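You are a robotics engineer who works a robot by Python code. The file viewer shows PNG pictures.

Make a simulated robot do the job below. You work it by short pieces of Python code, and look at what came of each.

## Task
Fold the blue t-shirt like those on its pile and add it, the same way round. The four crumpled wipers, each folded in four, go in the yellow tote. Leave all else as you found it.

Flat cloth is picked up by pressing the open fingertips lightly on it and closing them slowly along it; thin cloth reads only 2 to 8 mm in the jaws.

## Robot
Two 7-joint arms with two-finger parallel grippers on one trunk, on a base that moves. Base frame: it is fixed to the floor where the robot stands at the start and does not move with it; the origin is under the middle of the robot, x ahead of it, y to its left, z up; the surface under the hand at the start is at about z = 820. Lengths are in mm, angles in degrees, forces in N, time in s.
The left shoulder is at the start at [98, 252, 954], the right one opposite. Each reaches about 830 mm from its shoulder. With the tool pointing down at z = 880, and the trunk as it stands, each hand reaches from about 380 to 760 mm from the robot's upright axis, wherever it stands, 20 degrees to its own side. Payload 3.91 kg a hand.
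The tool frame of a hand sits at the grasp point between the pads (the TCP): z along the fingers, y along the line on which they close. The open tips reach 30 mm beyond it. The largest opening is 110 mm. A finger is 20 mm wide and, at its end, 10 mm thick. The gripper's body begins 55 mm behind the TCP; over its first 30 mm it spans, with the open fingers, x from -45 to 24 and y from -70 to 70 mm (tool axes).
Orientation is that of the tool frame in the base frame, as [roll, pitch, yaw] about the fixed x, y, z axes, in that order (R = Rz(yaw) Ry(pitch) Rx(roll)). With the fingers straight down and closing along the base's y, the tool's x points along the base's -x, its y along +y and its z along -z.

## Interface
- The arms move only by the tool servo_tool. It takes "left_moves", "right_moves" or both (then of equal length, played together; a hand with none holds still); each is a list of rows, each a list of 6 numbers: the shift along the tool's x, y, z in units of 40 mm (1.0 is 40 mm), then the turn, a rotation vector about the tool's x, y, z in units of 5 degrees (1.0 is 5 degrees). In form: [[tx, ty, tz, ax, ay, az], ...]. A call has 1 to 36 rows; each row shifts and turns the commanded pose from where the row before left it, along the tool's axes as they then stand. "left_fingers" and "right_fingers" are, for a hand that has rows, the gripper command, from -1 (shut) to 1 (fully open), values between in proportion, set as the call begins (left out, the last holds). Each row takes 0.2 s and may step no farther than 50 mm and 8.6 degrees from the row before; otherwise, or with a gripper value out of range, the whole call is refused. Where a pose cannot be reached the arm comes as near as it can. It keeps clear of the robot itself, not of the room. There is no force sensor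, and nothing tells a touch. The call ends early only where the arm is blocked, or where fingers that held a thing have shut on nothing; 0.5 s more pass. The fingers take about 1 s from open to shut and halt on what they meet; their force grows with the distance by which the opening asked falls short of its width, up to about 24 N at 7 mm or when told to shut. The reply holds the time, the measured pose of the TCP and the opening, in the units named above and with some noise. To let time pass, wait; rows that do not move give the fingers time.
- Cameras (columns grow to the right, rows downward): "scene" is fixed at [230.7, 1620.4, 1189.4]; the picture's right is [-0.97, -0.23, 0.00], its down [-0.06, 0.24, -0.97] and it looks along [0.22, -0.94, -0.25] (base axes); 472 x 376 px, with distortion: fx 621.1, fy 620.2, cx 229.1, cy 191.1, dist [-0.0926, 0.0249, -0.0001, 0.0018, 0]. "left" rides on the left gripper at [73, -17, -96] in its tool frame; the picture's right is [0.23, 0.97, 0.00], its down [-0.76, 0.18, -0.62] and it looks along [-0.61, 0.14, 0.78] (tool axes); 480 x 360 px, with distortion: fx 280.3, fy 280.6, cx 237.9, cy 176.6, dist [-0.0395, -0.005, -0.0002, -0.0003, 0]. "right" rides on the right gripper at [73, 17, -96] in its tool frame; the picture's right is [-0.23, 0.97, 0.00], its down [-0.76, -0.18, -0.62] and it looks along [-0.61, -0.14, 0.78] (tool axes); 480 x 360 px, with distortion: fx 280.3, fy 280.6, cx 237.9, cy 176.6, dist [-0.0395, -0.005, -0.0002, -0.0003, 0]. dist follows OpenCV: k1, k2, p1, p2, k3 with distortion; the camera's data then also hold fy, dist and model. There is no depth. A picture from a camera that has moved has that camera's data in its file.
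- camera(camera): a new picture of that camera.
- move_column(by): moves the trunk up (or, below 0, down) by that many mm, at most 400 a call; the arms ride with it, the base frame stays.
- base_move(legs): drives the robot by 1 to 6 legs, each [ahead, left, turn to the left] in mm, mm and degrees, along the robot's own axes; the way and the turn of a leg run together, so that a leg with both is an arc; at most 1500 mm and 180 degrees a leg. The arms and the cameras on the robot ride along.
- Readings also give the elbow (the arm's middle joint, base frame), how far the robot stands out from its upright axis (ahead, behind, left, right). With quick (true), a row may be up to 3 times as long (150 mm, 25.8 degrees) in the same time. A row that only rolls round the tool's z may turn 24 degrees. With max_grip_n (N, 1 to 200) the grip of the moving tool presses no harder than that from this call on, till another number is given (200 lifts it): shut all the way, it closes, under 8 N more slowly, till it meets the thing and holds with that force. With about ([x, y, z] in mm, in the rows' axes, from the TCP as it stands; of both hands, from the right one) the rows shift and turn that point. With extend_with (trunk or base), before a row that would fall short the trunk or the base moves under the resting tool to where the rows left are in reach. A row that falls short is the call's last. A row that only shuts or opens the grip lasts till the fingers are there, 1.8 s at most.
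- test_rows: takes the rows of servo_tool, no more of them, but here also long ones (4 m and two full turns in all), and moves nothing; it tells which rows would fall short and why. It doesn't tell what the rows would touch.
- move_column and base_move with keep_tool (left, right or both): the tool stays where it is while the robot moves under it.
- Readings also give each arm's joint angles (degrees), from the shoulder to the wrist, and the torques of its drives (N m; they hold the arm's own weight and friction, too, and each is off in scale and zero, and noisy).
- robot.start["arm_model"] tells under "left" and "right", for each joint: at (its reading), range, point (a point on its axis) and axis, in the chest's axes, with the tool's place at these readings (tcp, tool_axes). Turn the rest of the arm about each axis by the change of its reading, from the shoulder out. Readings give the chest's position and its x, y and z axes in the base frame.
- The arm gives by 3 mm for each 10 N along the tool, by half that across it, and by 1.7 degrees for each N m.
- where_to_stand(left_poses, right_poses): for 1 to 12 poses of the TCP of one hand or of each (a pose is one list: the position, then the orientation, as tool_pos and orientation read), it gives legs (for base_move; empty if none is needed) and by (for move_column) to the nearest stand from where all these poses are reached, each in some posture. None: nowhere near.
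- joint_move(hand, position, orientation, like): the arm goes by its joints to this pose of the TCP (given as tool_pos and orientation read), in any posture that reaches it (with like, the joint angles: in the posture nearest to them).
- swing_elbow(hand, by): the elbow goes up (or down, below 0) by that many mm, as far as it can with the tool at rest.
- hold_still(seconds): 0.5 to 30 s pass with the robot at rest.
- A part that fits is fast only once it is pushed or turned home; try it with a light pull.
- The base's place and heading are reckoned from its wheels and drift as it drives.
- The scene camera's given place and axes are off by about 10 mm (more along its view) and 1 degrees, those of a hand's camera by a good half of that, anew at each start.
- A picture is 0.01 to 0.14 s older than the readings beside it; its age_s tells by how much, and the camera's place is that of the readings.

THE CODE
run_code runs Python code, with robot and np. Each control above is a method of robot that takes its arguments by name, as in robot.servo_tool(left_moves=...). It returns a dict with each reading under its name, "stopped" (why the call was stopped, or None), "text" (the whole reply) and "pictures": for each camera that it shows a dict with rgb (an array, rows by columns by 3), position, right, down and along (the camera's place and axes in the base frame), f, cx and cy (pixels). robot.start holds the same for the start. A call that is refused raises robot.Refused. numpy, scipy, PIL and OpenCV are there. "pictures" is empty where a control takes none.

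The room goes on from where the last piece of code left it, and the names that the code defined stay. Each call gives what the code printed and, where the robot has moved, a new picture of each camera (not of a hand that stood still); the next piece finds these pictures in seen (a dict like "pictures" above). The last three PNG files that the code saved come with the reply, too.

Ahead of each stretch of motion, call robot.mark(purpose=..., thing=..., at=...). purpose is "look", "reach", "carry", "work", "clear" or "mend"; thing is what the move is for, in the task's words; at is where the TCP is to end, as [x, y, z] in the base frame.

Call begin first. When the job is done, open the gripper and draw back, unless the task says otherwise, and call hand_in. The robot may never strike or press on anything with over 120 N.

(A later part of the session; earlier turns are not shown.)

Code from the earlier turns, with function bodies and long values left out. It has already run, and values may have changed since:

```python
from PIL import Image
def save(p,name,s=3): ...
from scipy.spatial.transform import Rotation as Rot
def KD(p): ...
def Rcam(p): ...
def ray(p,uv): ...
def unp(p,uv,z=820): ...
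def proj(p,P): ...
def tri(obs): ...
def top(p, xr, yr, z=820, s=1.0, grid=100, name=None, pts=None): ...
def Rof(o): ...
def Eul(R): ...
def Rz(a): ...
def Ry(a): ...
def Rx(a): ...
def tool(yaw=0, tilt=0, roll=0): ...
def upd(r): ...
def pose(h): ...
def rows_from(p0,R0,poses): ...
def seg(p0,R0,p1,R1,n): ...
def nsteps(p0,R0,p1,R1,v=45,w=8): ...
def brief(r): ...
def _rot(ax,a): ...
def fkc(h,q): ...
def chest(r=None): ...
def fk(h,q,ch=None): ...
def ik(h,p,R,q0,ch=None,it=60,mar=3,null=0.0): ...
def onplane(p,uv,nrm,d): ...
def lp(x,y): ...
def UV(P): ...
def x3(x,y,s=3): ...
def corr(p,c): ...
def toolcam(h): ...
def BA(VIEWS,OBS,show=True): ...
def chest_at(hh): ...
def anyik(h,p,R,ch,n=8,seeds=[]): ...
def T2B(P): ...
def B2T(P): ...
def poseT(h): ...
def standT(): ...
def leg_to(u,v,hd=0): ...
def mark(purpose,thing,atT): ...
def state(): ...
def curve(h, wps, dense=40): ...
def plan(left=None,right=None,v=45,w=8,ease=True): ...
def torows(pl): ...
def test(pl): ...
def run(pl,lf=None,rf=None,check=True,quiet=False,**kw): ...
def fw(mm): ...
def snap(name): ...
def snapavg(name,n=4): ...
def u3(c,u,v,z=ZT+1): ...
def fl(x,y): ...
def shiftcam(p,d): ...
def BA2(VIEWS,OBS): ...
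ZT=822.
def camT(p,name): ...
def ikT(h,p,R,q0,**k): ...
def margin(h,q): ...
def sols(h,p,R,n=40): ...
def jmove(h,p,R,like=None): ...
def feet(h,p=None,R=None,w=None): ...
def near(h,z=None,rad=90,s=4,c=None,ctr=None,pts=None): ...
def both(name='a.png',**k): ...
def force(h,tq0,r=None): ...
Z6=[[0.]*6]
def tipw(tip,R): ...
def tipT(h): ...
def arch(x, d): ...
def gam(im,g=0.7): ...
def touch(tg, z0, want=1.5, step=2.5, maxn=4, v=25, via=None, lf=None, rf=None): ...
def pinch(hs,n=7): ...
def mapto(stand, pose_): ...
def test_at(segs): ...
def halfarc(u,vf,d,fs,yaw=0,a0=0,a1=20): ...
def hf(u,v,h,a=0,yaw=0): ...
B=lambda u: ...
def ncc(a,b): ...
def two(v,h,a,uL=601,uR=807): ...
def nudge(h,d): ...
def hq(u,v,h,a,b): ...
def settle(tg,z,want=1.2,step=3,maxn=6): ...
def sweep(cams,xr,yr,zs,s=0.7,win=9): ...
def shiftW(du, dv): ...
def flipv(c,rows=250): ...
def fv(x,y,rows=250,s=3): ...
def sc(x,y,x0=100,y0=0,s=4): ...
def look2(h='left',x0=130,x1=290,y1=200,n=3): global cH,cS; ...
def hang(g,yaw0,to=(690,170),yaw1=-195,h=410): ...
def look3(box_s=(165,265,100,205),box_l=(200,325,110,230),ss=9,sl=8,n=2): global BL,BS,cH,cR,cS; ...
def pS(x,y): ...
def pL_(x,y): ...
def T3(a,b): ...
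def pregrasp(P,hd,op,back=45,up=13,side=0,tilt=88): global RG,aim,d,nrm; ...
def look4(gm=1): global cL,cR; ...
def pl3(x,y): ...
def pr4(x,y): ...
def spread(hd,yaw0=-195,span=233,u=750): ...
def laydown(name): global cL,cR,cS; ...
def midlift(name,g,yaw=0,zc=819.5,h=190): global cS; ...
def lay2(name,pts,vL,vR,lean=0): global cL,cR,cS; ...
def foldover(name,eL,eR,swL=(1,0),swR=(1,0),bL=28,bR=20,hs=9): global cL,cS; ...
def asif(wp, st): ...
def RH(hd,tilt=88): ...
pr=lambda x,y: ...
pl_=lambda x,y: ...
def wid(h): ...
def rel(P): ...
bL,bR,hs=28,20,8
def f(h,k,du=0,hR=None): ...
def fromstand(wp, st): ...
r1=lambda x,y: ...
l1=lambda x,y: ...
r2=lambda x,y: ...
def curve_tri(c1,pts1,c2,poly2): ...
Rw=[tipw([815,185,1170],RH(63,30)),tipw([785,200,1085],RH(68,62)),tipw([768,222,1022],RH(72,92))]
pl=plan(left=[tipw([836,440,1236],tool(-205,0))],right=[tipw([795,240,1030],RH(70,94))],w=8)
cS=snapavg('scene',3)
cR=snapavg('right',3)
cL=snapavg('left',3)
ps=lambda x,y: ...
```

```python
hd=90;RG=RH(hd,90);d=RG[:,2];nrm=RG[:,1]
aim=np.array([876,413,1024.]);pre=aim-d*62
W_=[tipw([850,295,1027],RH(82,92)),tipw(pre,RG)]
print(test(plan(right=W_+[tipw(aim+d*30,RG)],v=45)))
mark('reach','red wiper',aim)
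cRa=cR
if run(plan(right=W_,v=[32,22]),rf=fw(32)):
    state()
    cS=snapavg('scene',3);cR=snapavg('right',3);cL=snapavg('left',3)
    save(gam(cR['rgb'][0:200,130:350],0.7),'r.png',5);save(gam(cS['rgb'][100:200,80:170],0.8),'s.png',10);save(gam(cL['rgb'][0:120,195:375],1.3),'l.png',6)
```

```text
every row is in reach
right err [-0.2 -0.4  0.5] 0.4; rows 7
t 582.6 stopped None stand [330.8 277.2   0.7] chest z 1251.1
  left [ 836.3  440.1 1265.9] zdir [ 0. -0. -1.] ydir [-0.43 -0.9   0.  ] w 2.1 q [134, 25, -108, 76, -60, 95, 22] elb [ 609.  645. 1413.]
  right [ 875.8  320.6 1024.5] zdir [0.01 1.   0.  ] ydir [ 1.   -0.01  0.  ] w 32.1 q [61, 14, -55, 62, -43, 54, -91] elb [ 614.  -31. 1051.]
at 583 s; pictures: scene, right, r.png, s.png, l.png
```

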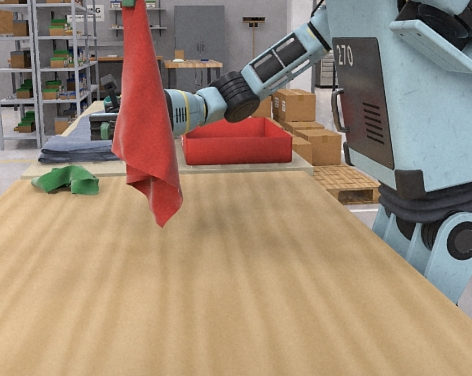

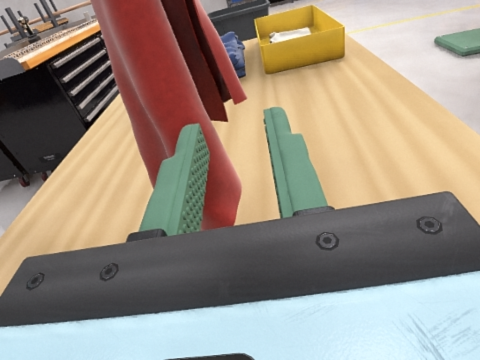

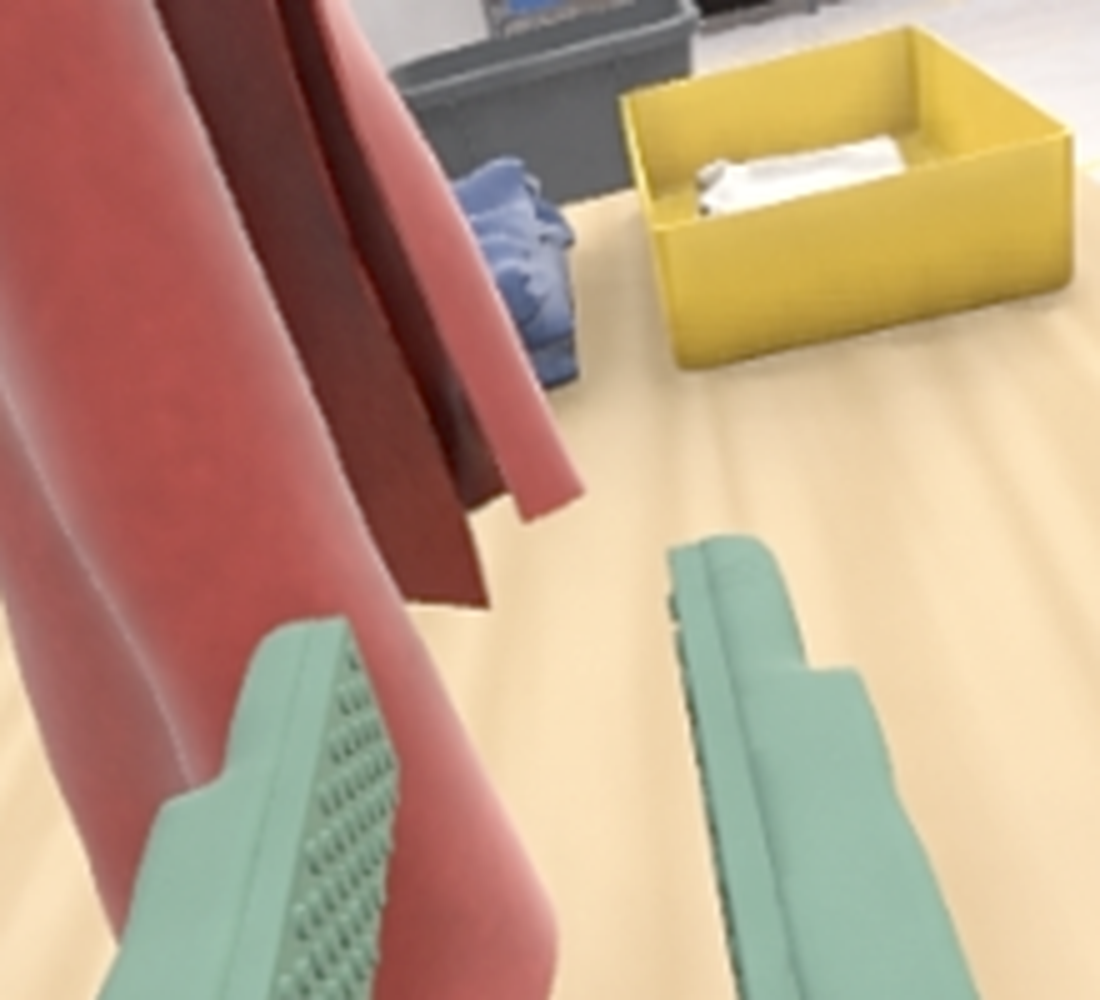

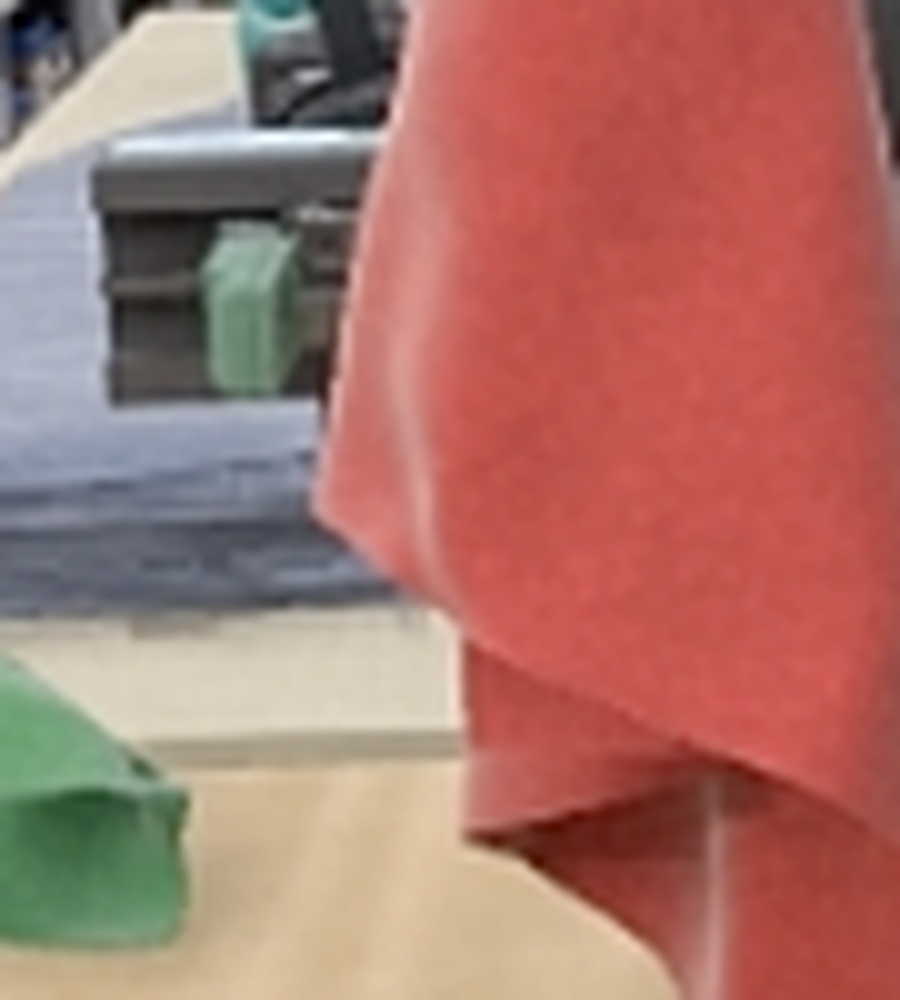

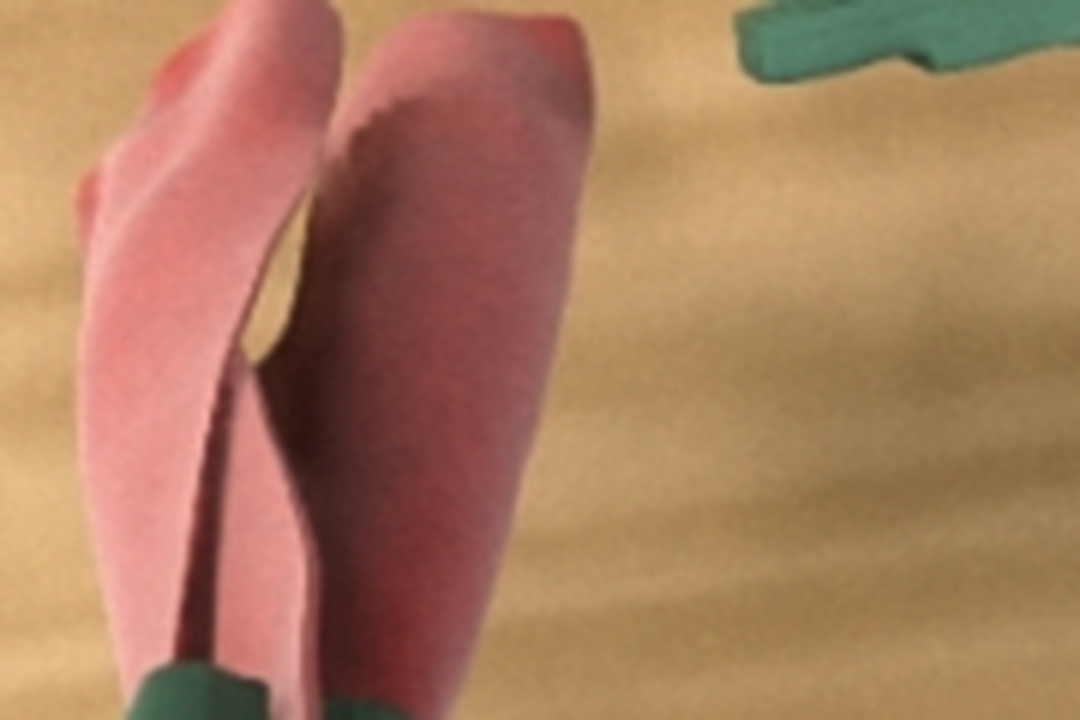

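```python
pT,RT=poseT('right');tp=tipT('right')
def relR(P):
    q=RT.T@(P-tp);return 'ahead %.0f side(+far) %.0f up %.0f'%(q[2],q[1],q[0])
ra=lambda x,y:(200+x/10-.5,y/10-.5);rb=lambda x,y:(130+x/5-.5,y/5-.5)
for nm,o in [('corner',[(cRa,ra(537,700)),(cR,rb(525,522))]),('bulge',[(cRa,ra(582,680)),(cR,rb(583,490))]),('bulge+scene',[(cS,(80+31.2-.5,100+51.5-.5)),(cR,rb(583,490))]),('edge up',[(cRa,ra(322,120)),(cR,rb(335,50))])]:
    P,e=tri(o);print(nm,P.round(0),e,relR(P),np.linalg.norm(P-tipT('left')).round(0))
o=np.array(cR['position']);dr=ray(cR,rb(488,608))[0]
for t in (200,220,240,260):
    P=o+dr*t;print(P.round(0),relR(P),np.linalg.norm(P-tipT('left')).round(0))
```

```text
corner [ 873.  417. 1013.] [array([-0.1, -0.1]), array([0.1, 0.2])] ahead 67 side(+far) -3 up -12 227.0
bulge [ 883.  427. 1012.] [array([-0.3, -0.5]), array([0.4, 0.8])] ahead 76 side(+far) 6 up -13 229.0
bulge+scene [ 879.  436. 1008.] [array([-1.8, -0. ]), array([-3.5,  1. ])] ahead 85 side(+far) 3 up -17 232.0
edge up [ 864.  422. 1076.] [array([-0.6, -2. ]), array([1.1, 3.3])] ahead 71 side(+far) -12 up 51 163.0
[ 867.  399. 1010.] ahead 49 side(+far) -9 up -15 232.0
[ 865.  417. 1001.] ahead 66 side(+far) -12 up -24 238.0
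[862. 435. 992.] ahead 84 side(+far) -14 up -33 245.0
[859. 453. 984.] ahead 102 side(+far) -17 up -41 254.0
at 583 s; pictures: none, as the robot has not moved
```

```python
tgt=tp+RT[:,2]*96+RT[:,1]*1+[0,0,2]
run(plan(right=[tipw(tgt,RG)],v=22))
pinch(['right'],200);state()
cS=snapavg('scene',1);cR=snapavg('right',2);cL=snapavg('left',1)
save(gam(cR['rgb'][0:200,130:350],0.7),'r.png',5);save(gam(cS['rgb'][100:200,80:170],0.8),'s.png',10)
```

```text
right err [ 0.4  0.6 -0.9] 0.3; rows 6
pinch {'right': 2.1} None 585.0
t 585.0 stopped None stand [330.8 277.2   0.7] chest z 1251.1
  left [ 836.3  440.3 1265.8] zdir [ 0. -0. -1.] ydir [-0.43 -0.9   0.  ] w 2.1 q [134, 25, -108, 76, -60, 95, 22] elb [ 609.  645. 1413.]
  right [ 878.   417.  1026.2] zdir [-0.  1.  0.] ydir [1. 0. 0.] w 2.1 q [65, 0, -56, 48, -45, 52, -94] elb [ 629.   51. 1065.]
at 587 s; pictures: scene, right, r.png, s.png
```

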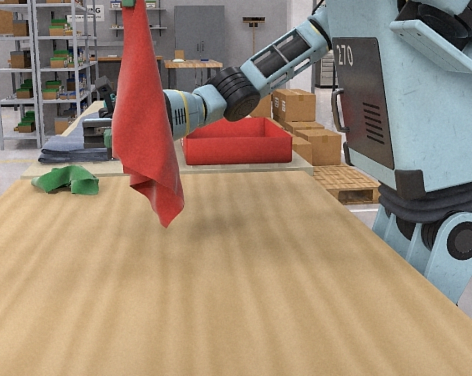

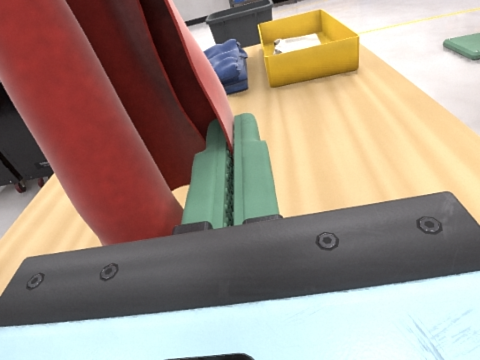

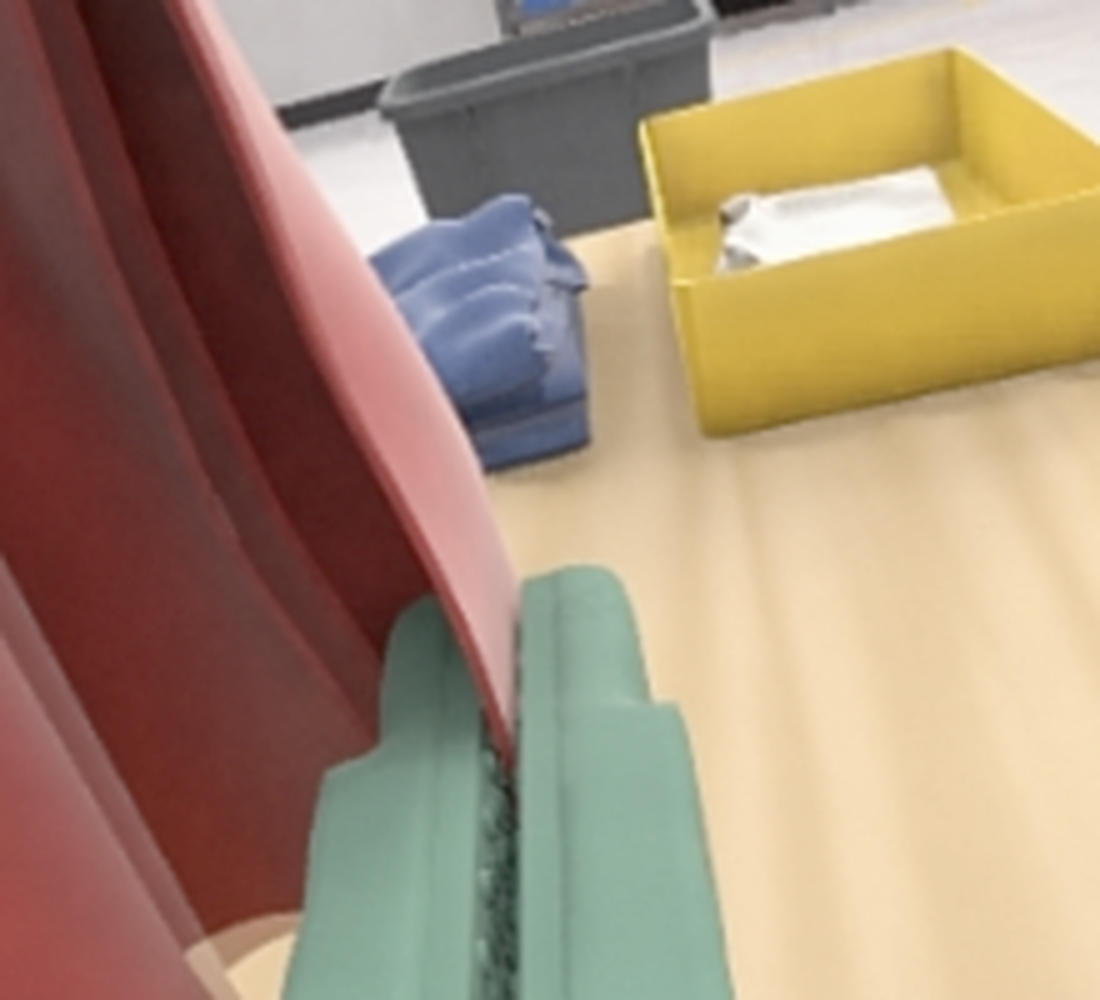

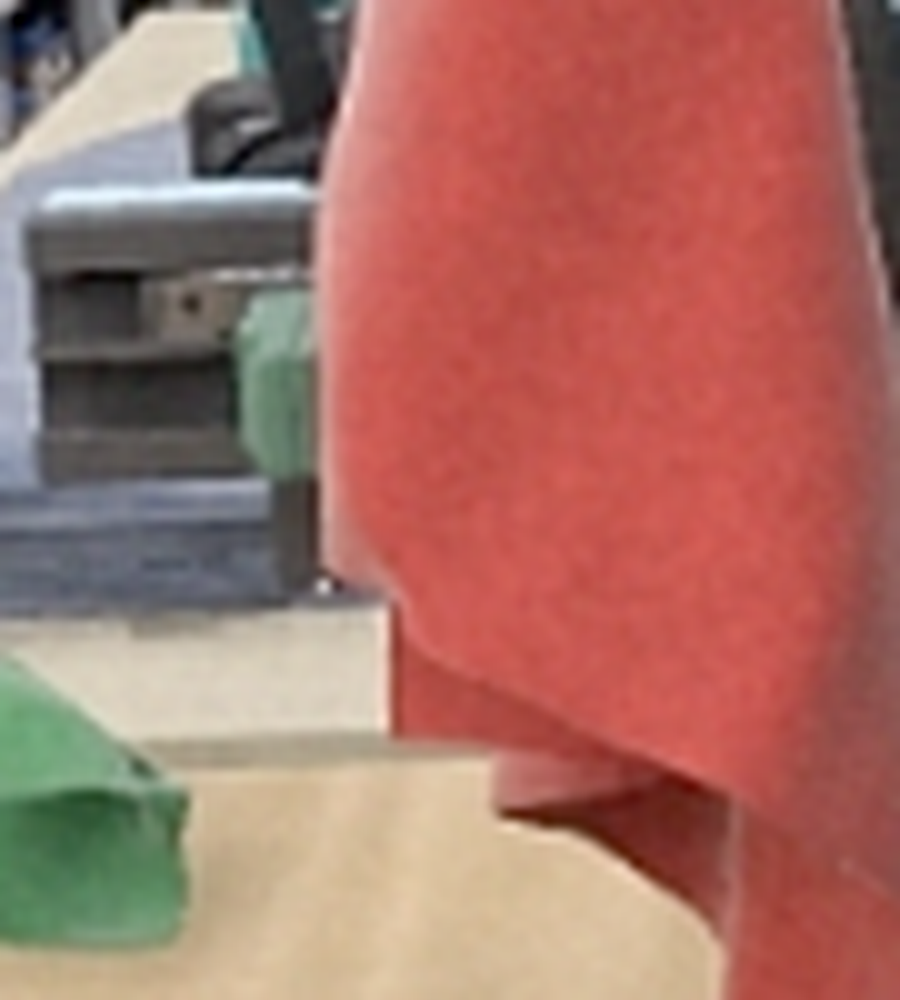

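```python
psi=-70.;e=np.array([np.cos(np.radians(psi)),np.sin(np.radians(psi)),0]);n=np.array([-e[1],e[0],0])
ctr=np.array([885,340,1125.]);sp=244
Lw=[tipw([836,444,1228],tool(-255)),tipw([838,448,1205],tool(-305)),tipw([841,452,1170],tool(-350)),tipw(ctr-e*sp/2,tool(-392))]
Rw=[tipw([895,385,1030],RH(93,76)),tipw([910,325,1050],RH(98,54)),tipw([920,268,1085],RH(104,28)),tipw(ctr+e*sp/2,tool(psi))]
pl=plan(left=Lw,right=Rw,v=28,w=8.4)
print(len(pl['left']),[int(np.linalg.norm(a[0]-b[0])) for a,b in zip(pl['left'],pl['right'])])
print(test(pl))
def two(c,h,yl,b=0,s=sp):
    c=np.array([c[0],c[1],ZT+h]);Rb=Rot.from_rotvec(np.radians(b)*e).as_matrix()   # b>0: fingers lean toward the fold's far side
    return tipw(c-e*s/2,Rb@tool(yl)),tipw(c+e*s/2,Rb@tool(psi))
print((Rot.from_rotvec(np.radians(20)*e).as_matrix()@tool(psi))[:,2].round(2),n.round(2))
```

```text
24 [244, 245, 245, 245, 245, 245, 245, 244, 242, 240, 238, 236, 234, 233, 232, 231, 231, 231, 232, 233, 235, 238, 242, 243]
every row is in reach
[ 0.32  0.12 -0.94] [0.94 0.34 0.  ]
at 590 s; pictures: scene
```

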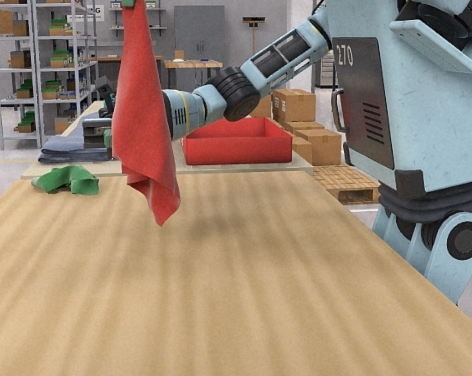

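```python
mark('work','red wiper',pl['right'][-1][0])
if run(pl):
    state()
    cS=snapavg('scene',1);cR=snapavg('right',1);cL=snapavg('left',1)
    save(gam(cS['rgb'][20:260,20:200],0.8),'s.png',4)
```

```text
left err [-1.  -0.4  0.1] 0.2; right err [-0.4  0.5  1.4] 0.4; rows 24
t 595.6 stopped None stand [330.9 277.3   0.7] chest z 1250.6
  left [ 842.3  454.2 1155.1] zdir [ 0.  0. -1.] ydir [0.53 0.85 0.  ] w 2.1 q [114, 31, -94, 85, -79, 94, -159] elb [ 634.  680. 1315.]
  right [ 926.3  225.9 1156.4] zdir [ 0.   -0.01 -1.  ] ydir [0.94 0.34 0.  ] w 2.1 q [113, 2, -96, 43, -78, 95, -68] elb [ 677.   47. 1314.]
at 597 s; pictures: scene, right, left, s.png
```

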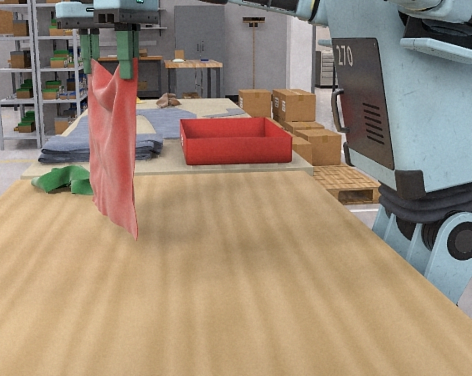

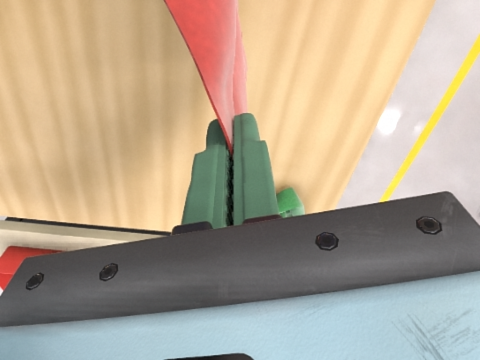

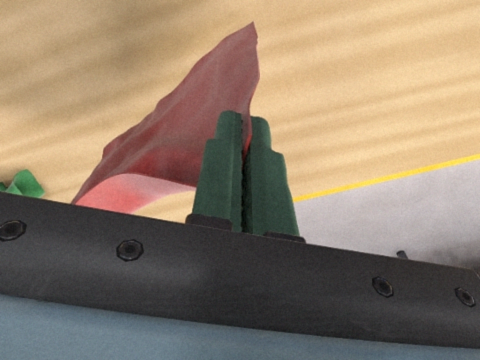

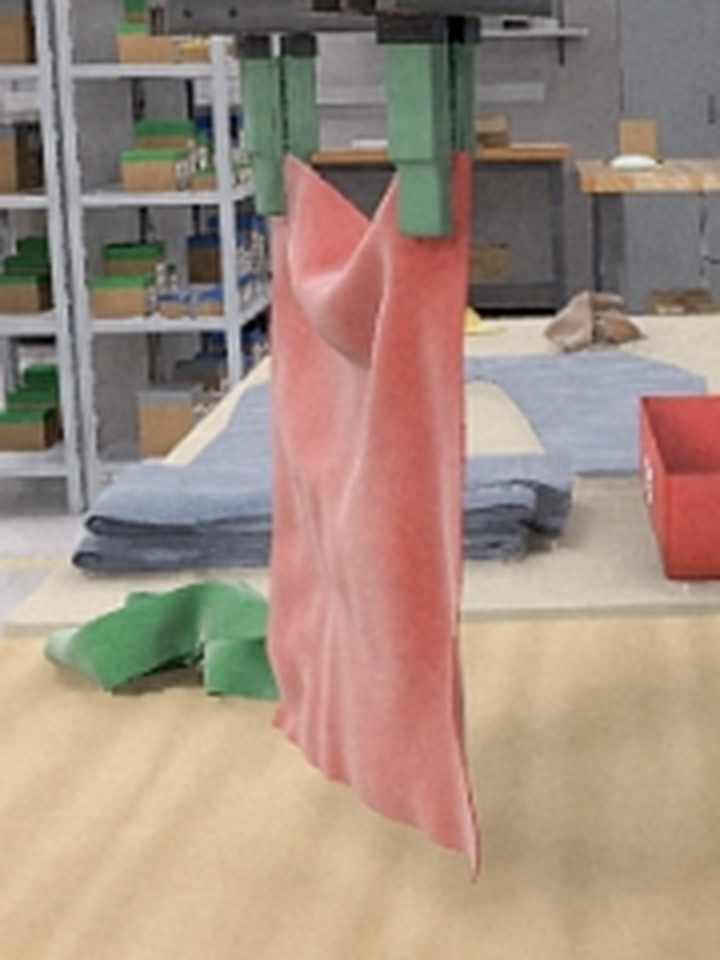

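```python
sp=256
c0=ctr[:2]
w=[two(c0-10*n[:2],290,-394,0,252),two(c0-65*n[:2],248,-398,5,sp),two(c0-135*n[:2],190,-405,8,sp),two(c0-210*n[:2],132,-410,5,sp)]
pl=plan(left=[x[0] for x in w],right=[x[1] for x in w],v=25)
mark('work','red wiper',pl['right'][-1][0])
if run(pl):
    state()
    cS=snapavg('scene',2);cL=snapavg('left',2);cR=snapavg('right',2)
    Image.fromarray(gam(np.hstack([top(c,(600,950),(90,520),z=ZT+2,s=1.9,grid=50) for c in(cL,cR)]),0.9)).save('a.png')
    save(gam(cS['rgb'][120:290,90:300],0.9),'s.png',4)
```

```text
left err [ 0.3 -1.1  0.2] 0.5; right err [-0.7 -0.   0. ] 0.3; rows 13
t 600.8 stopped None stand [330.9 277.3   0.7] chest z 1250.2
  left [641.7 386.5 984.1] zdir [ 0.08  0.02 -1.  ] ydir [0.76 0.64 0.07] w 2.1 q [102, 32, -106, 130, -104, 80, -131] elb [ 641.  682. 1242.]
  right [728.3 147.  983.9] zdir [ 0.08  0.03 -1.  ] ydir [0.94 0.34 0.09] w 2.1 q [104, 37, -107, 117, -99, 73, -28] elb [ 636. -148. 1253.]
at 601 s; pictures: scene, right, left, a.png, s.png
```

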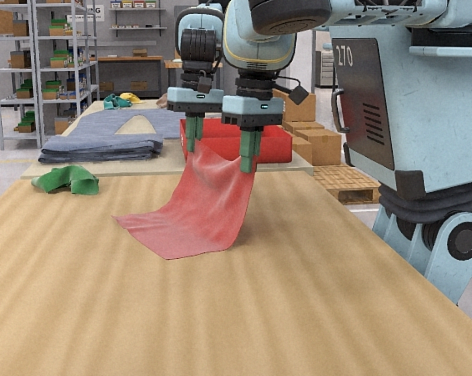

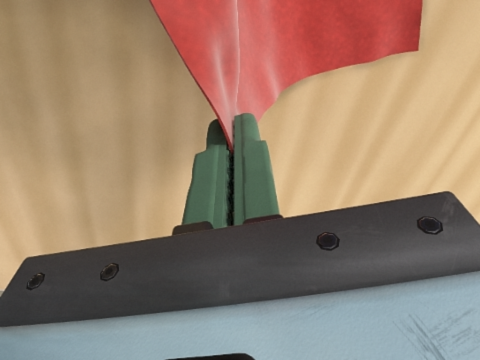

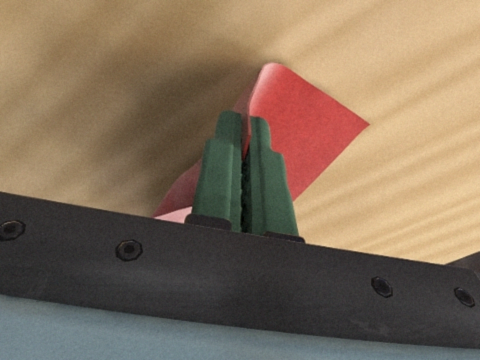

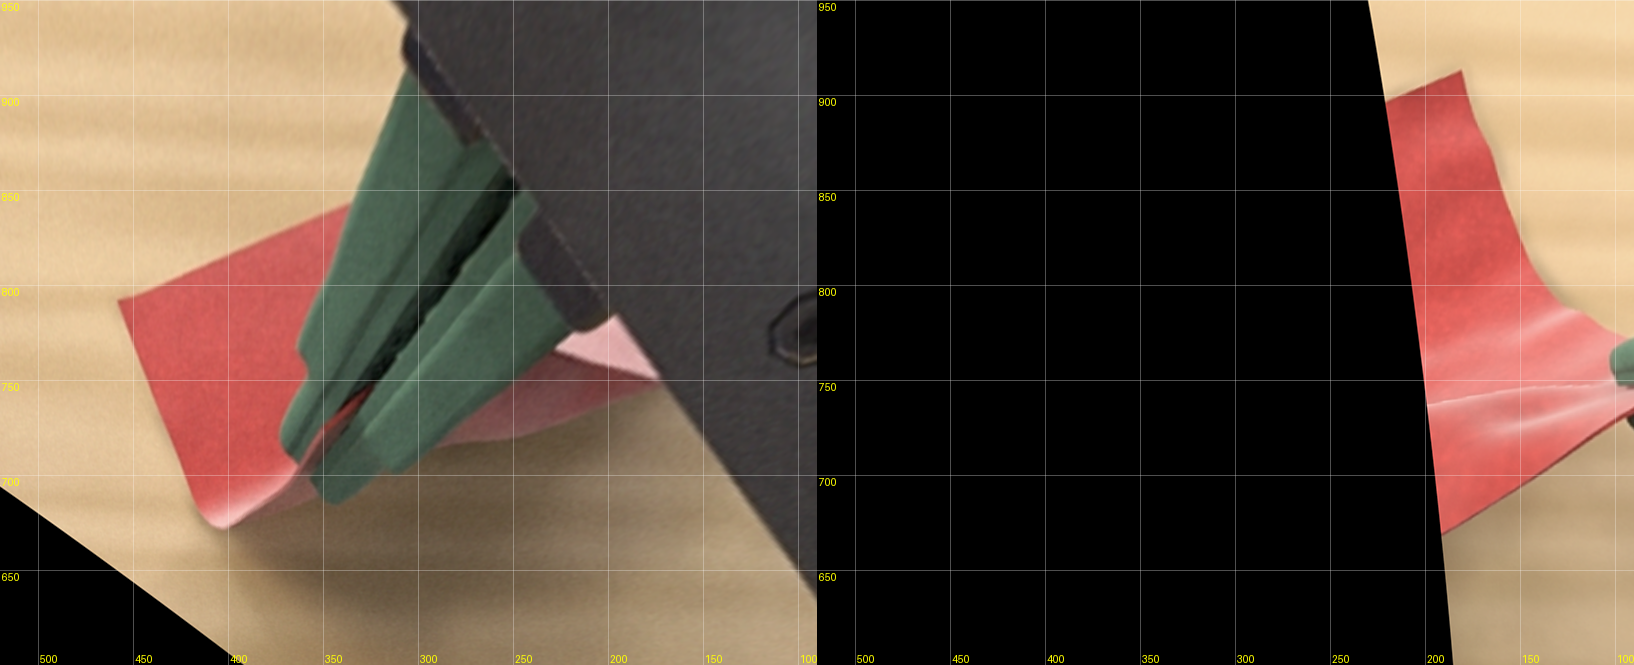

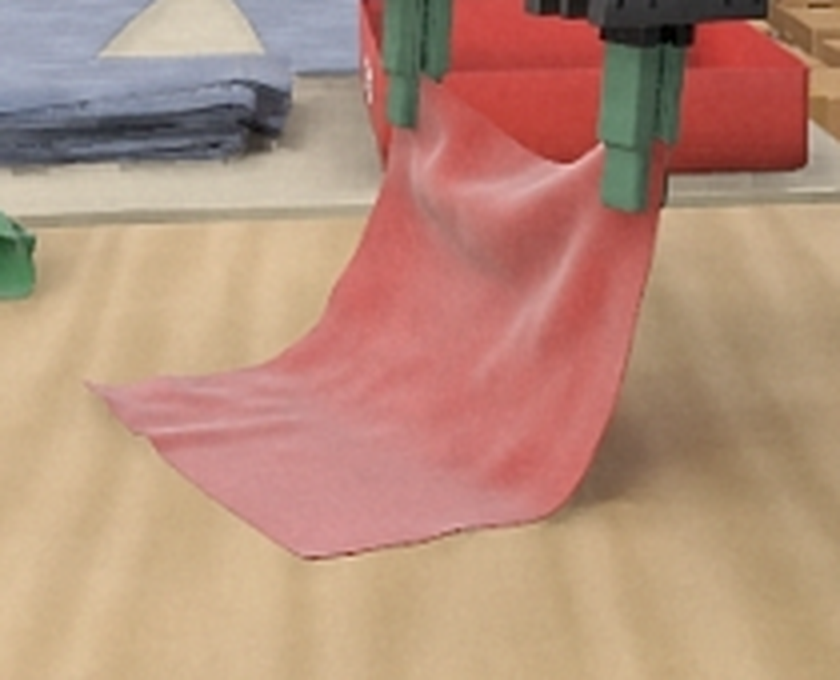

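```python
e=np.array([0.375,-0.927,0]);n=np.array([0.927,0.375,0]);psi=-68
eL=np.array([749.5,427.]);eR=np.array([858.,180.]);sL=tipT('left')[:2];sR=tipT('right')[:2];print(np.linalg.norm(eL-eR))
def f(t,h,k,yl,du=0,hR=None,b=28):
    a=sL+(eL-sL)*t+n[:2]*du;c=sR+(eR-sR)*t+n[:2]*du;Rb=Rot.from_rotvec(-np.radians(b*k)*e).as_matrix()
    return tipw([*a,ZT+h],Rb@tool(yl)),tipw([*c,ZT+(hR or h)],Rb@tool(psi))
w=[f(0.33,110,0.3,-408),f(0.75,70,0.7,-404),f(0.97,37,0.95,-400),f(1,19,1,-399,hR=21)]
w2=[f(1,10,0.3,-395,18,13),f(1,7,0,-392,45,10),f(1,7,0,-388,78,10),f(1,60,0,-380,82)]
print(test(plan(left=[x[0] for x in w+w2],right=[x[1] for x in w+w2],v=30)))
pl=plan(left=[x[0] for x in w],right=[x[1] for x in w],v=[22,22,20,14])
mark('work','red wiper',pl['right'][-1][0])
if run(pl):
    state()
    cS=snapavg('scene',2);cL=snapavg('left',1);cR=snapavg('right',1)
    save(gam(cS['rgb'][150:290,90:270],0.9),'s.png',5)
```

```text
269.7800029653792
left hand would fall short: row 7 (row 7: joint 7 at its end (1 is at the shoulder); short by 7.0 mm and 1.0 degrees; another posture of the arm reaches the last pose; with extend_with the robot looks for a place from which the rows are in reach)
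right hand would fall short: row 7 (row 7: the arm is stretched; short by 13.0 mm and 2.0 degrees; another posture of the arm reaches the last pose; with extend_with the robot looks for a place from which the rows are in reach)
NOT RUN: left hand would fall short: row 10, 11 (row 10: joint 7 at its end (1 is at the shoulder); short by 14.0 mm and 1.0 degrees; another posture of the arm reaches the last pose; with extend_with the robot looks for a place from which the rows are in reach)
right hand would fall short: row 9, 10, 11 (row 9: the arm is stretched; short by 7.0 mm and 1.0 degrees; the last pose is in reach with the trunk moved by -100.0 mm; with extend_with the robot looks for a place from which the rows are in reach)
at 601 s; pictures: scene
```

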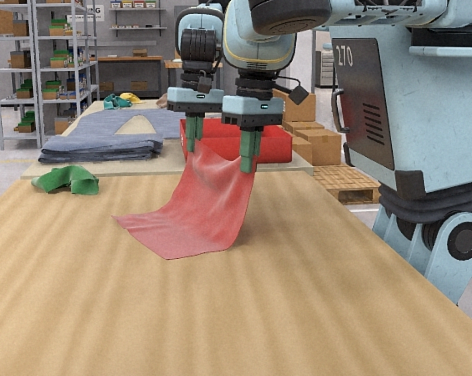

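```python
def f(t,h,k,yl,du=0,hR=None):
    a=sL+(eL-sL)*t+n[:2]*du;c=sR+(eR-sR)*t+n[:2]*du
    Rb=lambda b:Rot.from_rotvec(-np.radians(b*k)*e).as_matrix()
    return tipw([*a,ZT+h],Rb(bL)@tool(yl)),tipw([*c,ZT+(hR or h)],Rb(bR)@tool(psi))
for bL,bR,y in [(24,22,-395),(22,19,-393),(20,16,-391)]:
    w=[f(0.33,110,0.3,-408),f(0.75,70,0.7,y-6),f(0.97,37,0.95,y-1),f(1,18,1,y,hR=20)]
    w2=[f(1,10,0.3,y,18,13),f(1,7,0,y,45,10),f(1,7,0,y+4,78,10),f(1,60,0,-380,82)]
    t=test(plan(left=[x[0] for x in w+w2],right=[x[1] for x in w+w2],v=20));print(bL,bR,y,t[:150])
    if t.strip()=='every row is in reach':
        pl=plan(left=[x[0] for x in w],right=[x[1] for x in w],v=[22,22,20,14])
        run(pl);state()
        cS=snapavg('scene',2);cL=snapavg('left',1);cR=snapavg('right',1)
        save(gam(cS['rgb'][150:290,90:270],0.9),'s.png',5);break
```

```text
24 22 -395 every row is in reach
NOT RUN: right hand would fall short: row 11 (row 11: the arm is stretched; short by 4.0 mm and 0.0 degrees; the last pose is in reach with the trunk moved by -100.0 mm; with extend_with the robot looks for a place from which the rows are in reach)
t 600.8 stopped None stand [330.9 277.3   0.7] chest z 1250.2
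  left [641.7 386.5 984.1] zdir [ 0.08  0.02 -1.  ] ydir [0.76 0.64 0.07] w 2.1 q [102, 32, -106, 130, -104, 80, -131] elb [ 641.  682. 1242.]
  right [728.3 147.  983.9] zdir [ 0.08  0.03 -1.  ] ydir [0.94 0.34 0.09] w 2.1 q [104, 37, -107, 117, -99, 73, -28] elb [ 636. -148. 1253.]
at 601 s; pictures: scene, s.png
```

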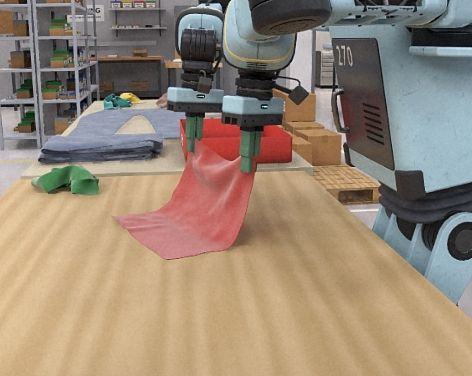

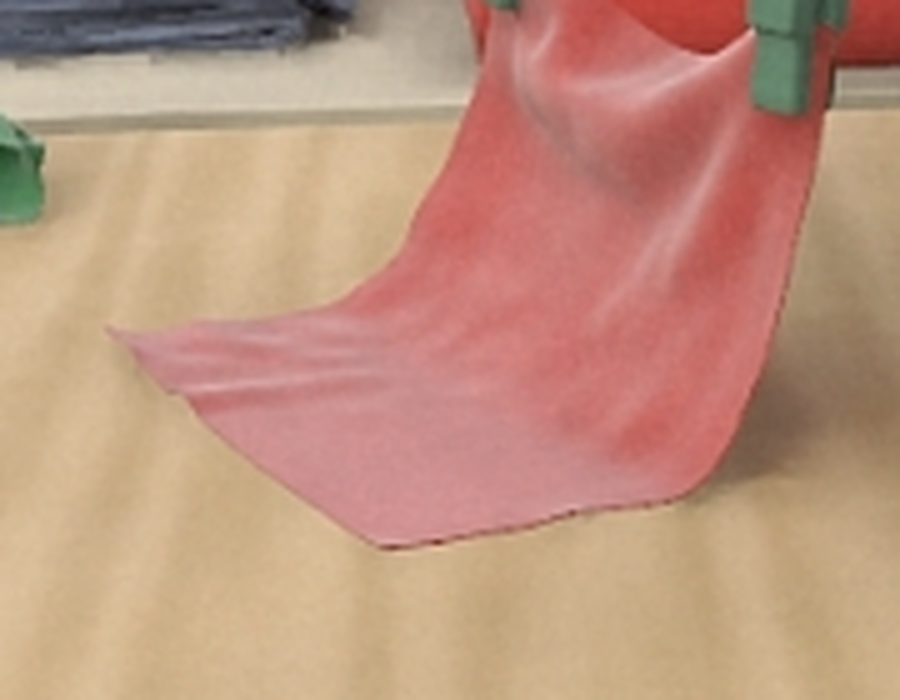

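```python
bL,bR,y=24,18,-395
w=[f(0.33,110,0.3,-408),f(0.75,70,0.7,y-6),f(0.97,37,0.95,y-1),f(1,18,1,y,hR=20)]
w2=[f(1,10,0.3,y,18,13),f(1,7,0,y,45,10),f(1,7,0,y+4,78,10),f(1,60,0,-380,82)]
pl=plan(left=[x[0] for x in w],right=[x[1] for x in w],v=[22,22,20,14])
if run(pl):
    state()
    cS=snapavg('scene',2);cL=snapavg('left',1);cR=snapavg('right',1)
    save(gam(cS['rgb'][150:290,90:270],0.9),'s.png',5)
```

```text
left err [ 0.9 -0.1  1.3] 0.4; right err [-0.4  0.1  0.1] 0.3; rows 11
t 604.0 stopped None stand [330.8 277.2   0.7] chest z 1250.1
  left [761.7 431.5 868.7] zdir [-0.37 -0.15 -0.92] ydir [ 0.51  0.79 -0.34] w 2.1 q [85, 29, -101, 79, -77, 77, -170] elb [ 635.  669. 1158.]
  right [866.2 183.6 870.6] zdir [-0.29 -0.12 -0.95] ydir [ 0.88  0.36 -0.31] w 2.1 q [87, 0, -107, 34, -80, 87, -77] elb [ 671.   59. 1158.]
at 604 s; pictures: scene, right, left, s.png
```

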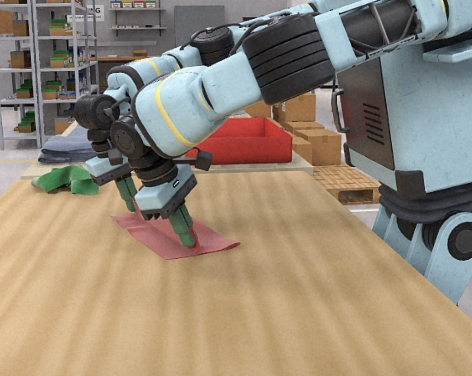

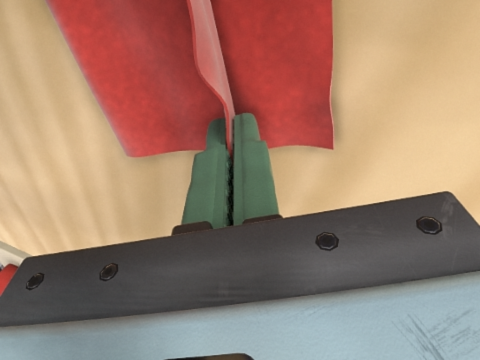

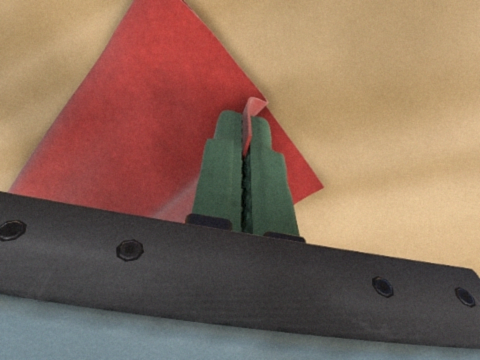

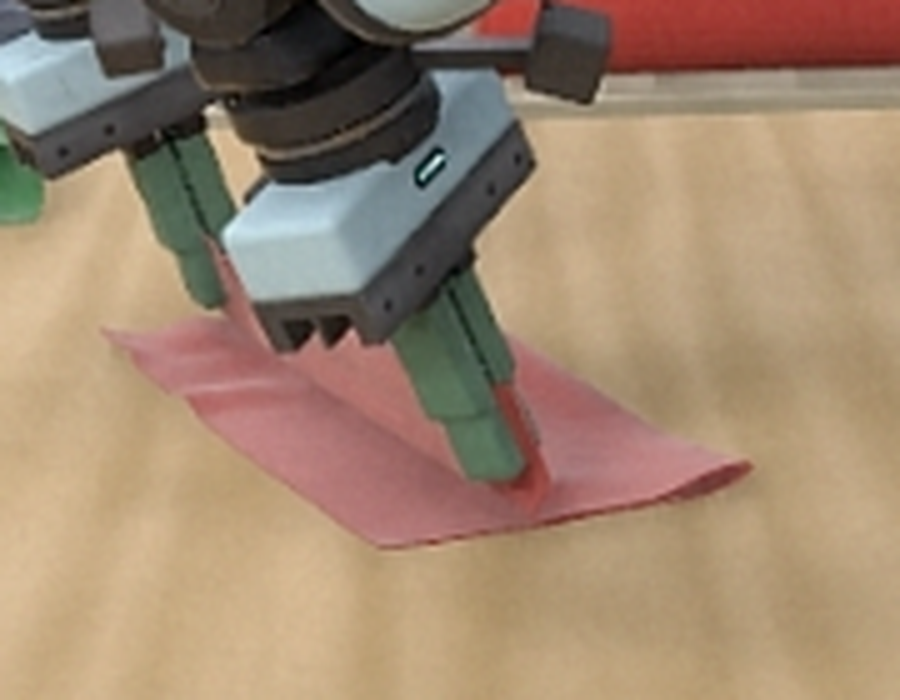

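```python
mark('work','red wiper',w2[2][1][0])
upd(robot.servo_tool(left_moves=Z6,right_moves=Z6,left_fingers=fw(16),right_fingers=fw(16)))
w2=[f(1,10,0.3,y,18,13),f(1,7,0,y,45,10),f(1,7,0,y+4,72,10),f(1,55,0,-383,74)]
if run(plan(left=[x[0] for x in w2],right=[x[1] for x in w2],v=[16,16,18,30])):
    c=np.array([780,292.])
    mark('reach','red wiper',[*c,855])
    run(plan(left=[hf(*(c-n[:2]*65-e[:2]*25),205,0,-345)],right=[hf(790,20,235,0,-30)],v=45),lf=fw(96))
    state()
    cS=snapavg('scene',4);cL=snapavg('left',3)
    Image.fromarray(gam(top(cL,(620,950),(90,500),z=ZT+4,s=2.4,grid=50),0.9)).save('a.png');save(gam(cS['rgb'][195:275,100:255],0.9),'s.png',7)
```

```text
left err [ 0.3  0.1 -0.2] 0.2; right err [-0.1  1.1 -1.3] 0.4; rows 8
left err [-0.6 -0.5 -0.1] 0.4; right err [-0.9  0.3 -0.1] 0.2; rows 8
t 608.9 stopped None stand [330.9 277.3   0.7] chest z 1250.7
  left [ 709.8  290.3 1056.9] zdir [ 0. -0. -1.] ydir [-0.27  0.96 -0.  ] w 96.3 q [107, 16, -97, 105, -86, 83, -76] elb [ 669.  595. 1280.]
  right [ 789.1   20.3 1086.9] zdir [ 0.  0. -1.] ydir [0.5  0.86 0.  ] w 15.9 q [114, 50, -103, 104, -82, 86, -96] elb [ 584. -210. 1296.]
at 609 s; pictures: scene, right, left, a.png, s.png
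```

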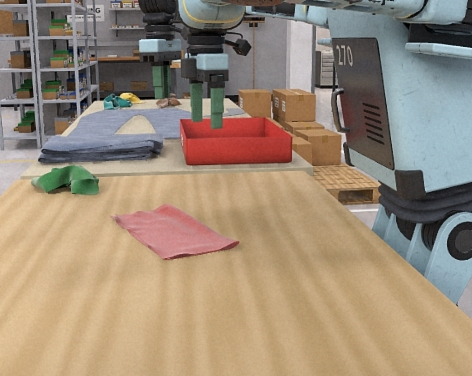

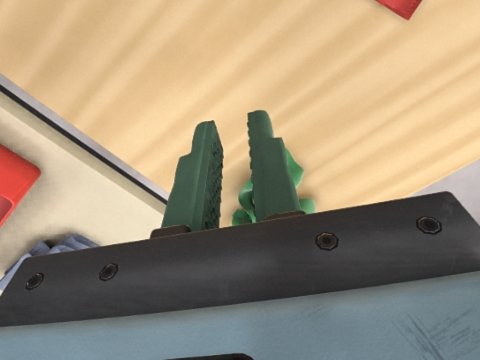

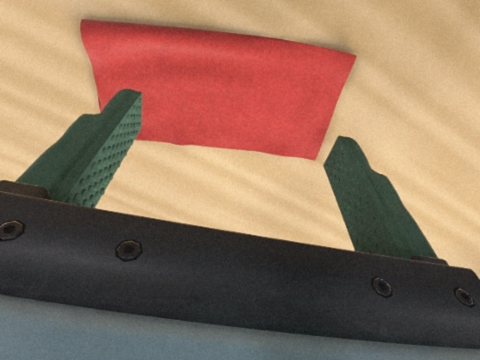

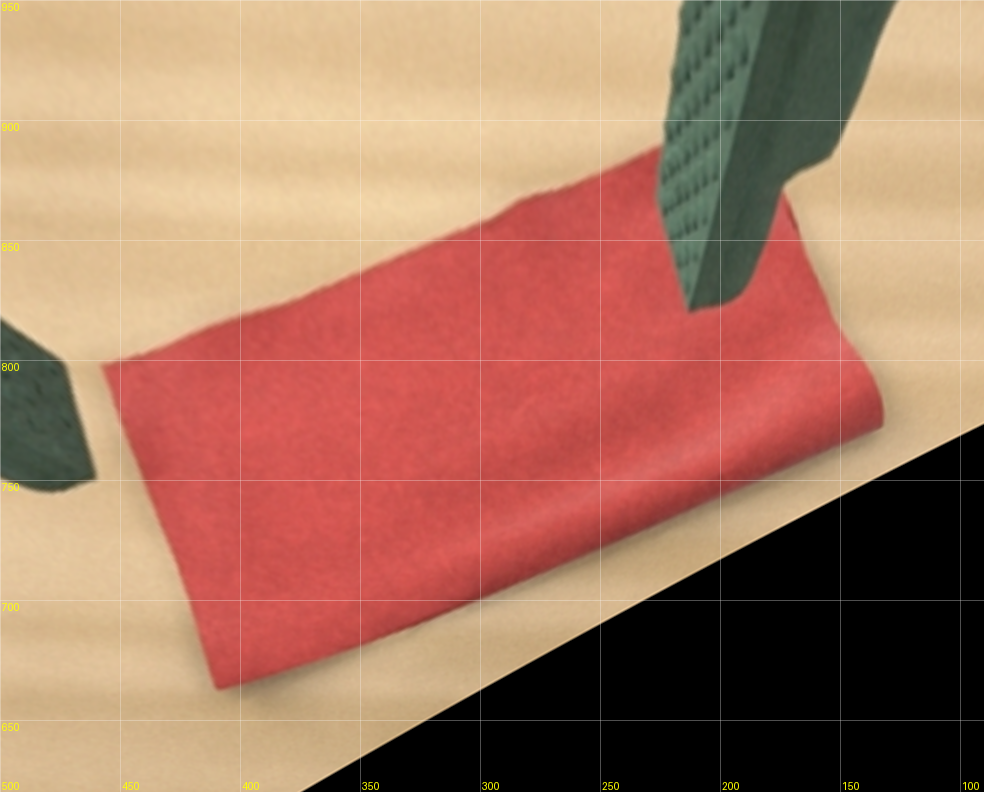

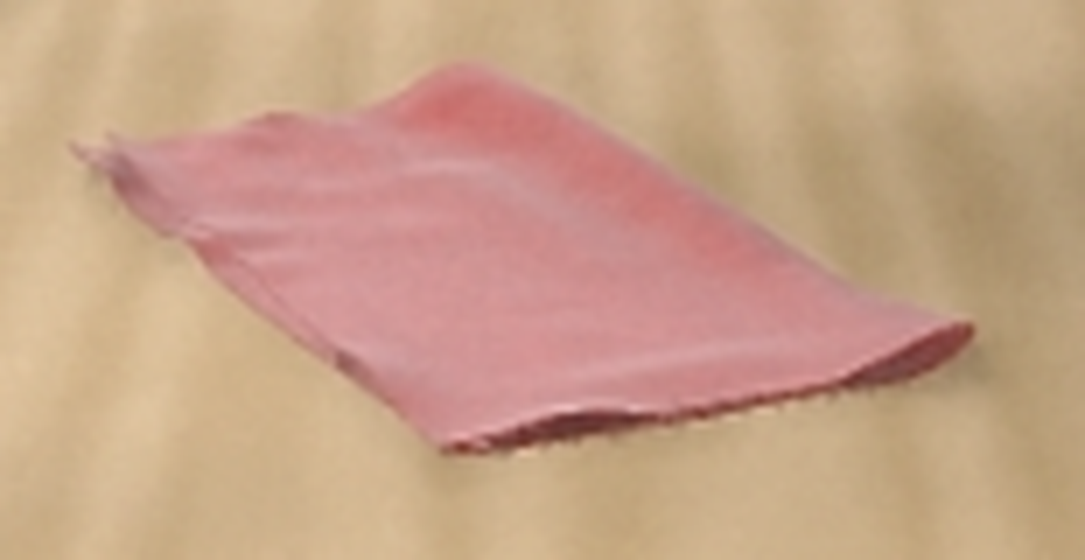

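```python
g=np.array([781.,296.]);yaw=-338.3
mark('reach','red wiper',[*g,853])
run(plan(left=[hf(765,293,105,0,-340),hf(*g,28,0,yaw)],v=[45,30]),lf=fw(96))
z=settle({'left':(g,tool(yaw))},{'left':819.5},want=2.2)
mark('work','red wiper',[*g,1100]);pinch(['left']);pinch(['left'],200)
run(plan(left=[hf(*g,25,0,yaw)],v=12));print(wid('left'))
cS1=snapavg('scene',3);cL=snapavg('left',2)
save(gam(cS1['rgb'][165:275,110:250],0.9),'s.png',7);save(gam(cL['rgb'][:260,60:420],0.9),'l.png',3)
```

```text
left err [1.2 0.3 0.4] 0.4; rows 7
give {'left': 2.3} tip z {'left': 821.8}
pinch {'left': 19.5} None 618.3
pinch {'left': 12.0} None 619.2
left err [-0.4  0.2 -1.2] 0.1; rows 4
4.5
at 621 s; pictures: scene, left, s.png, l.png
```

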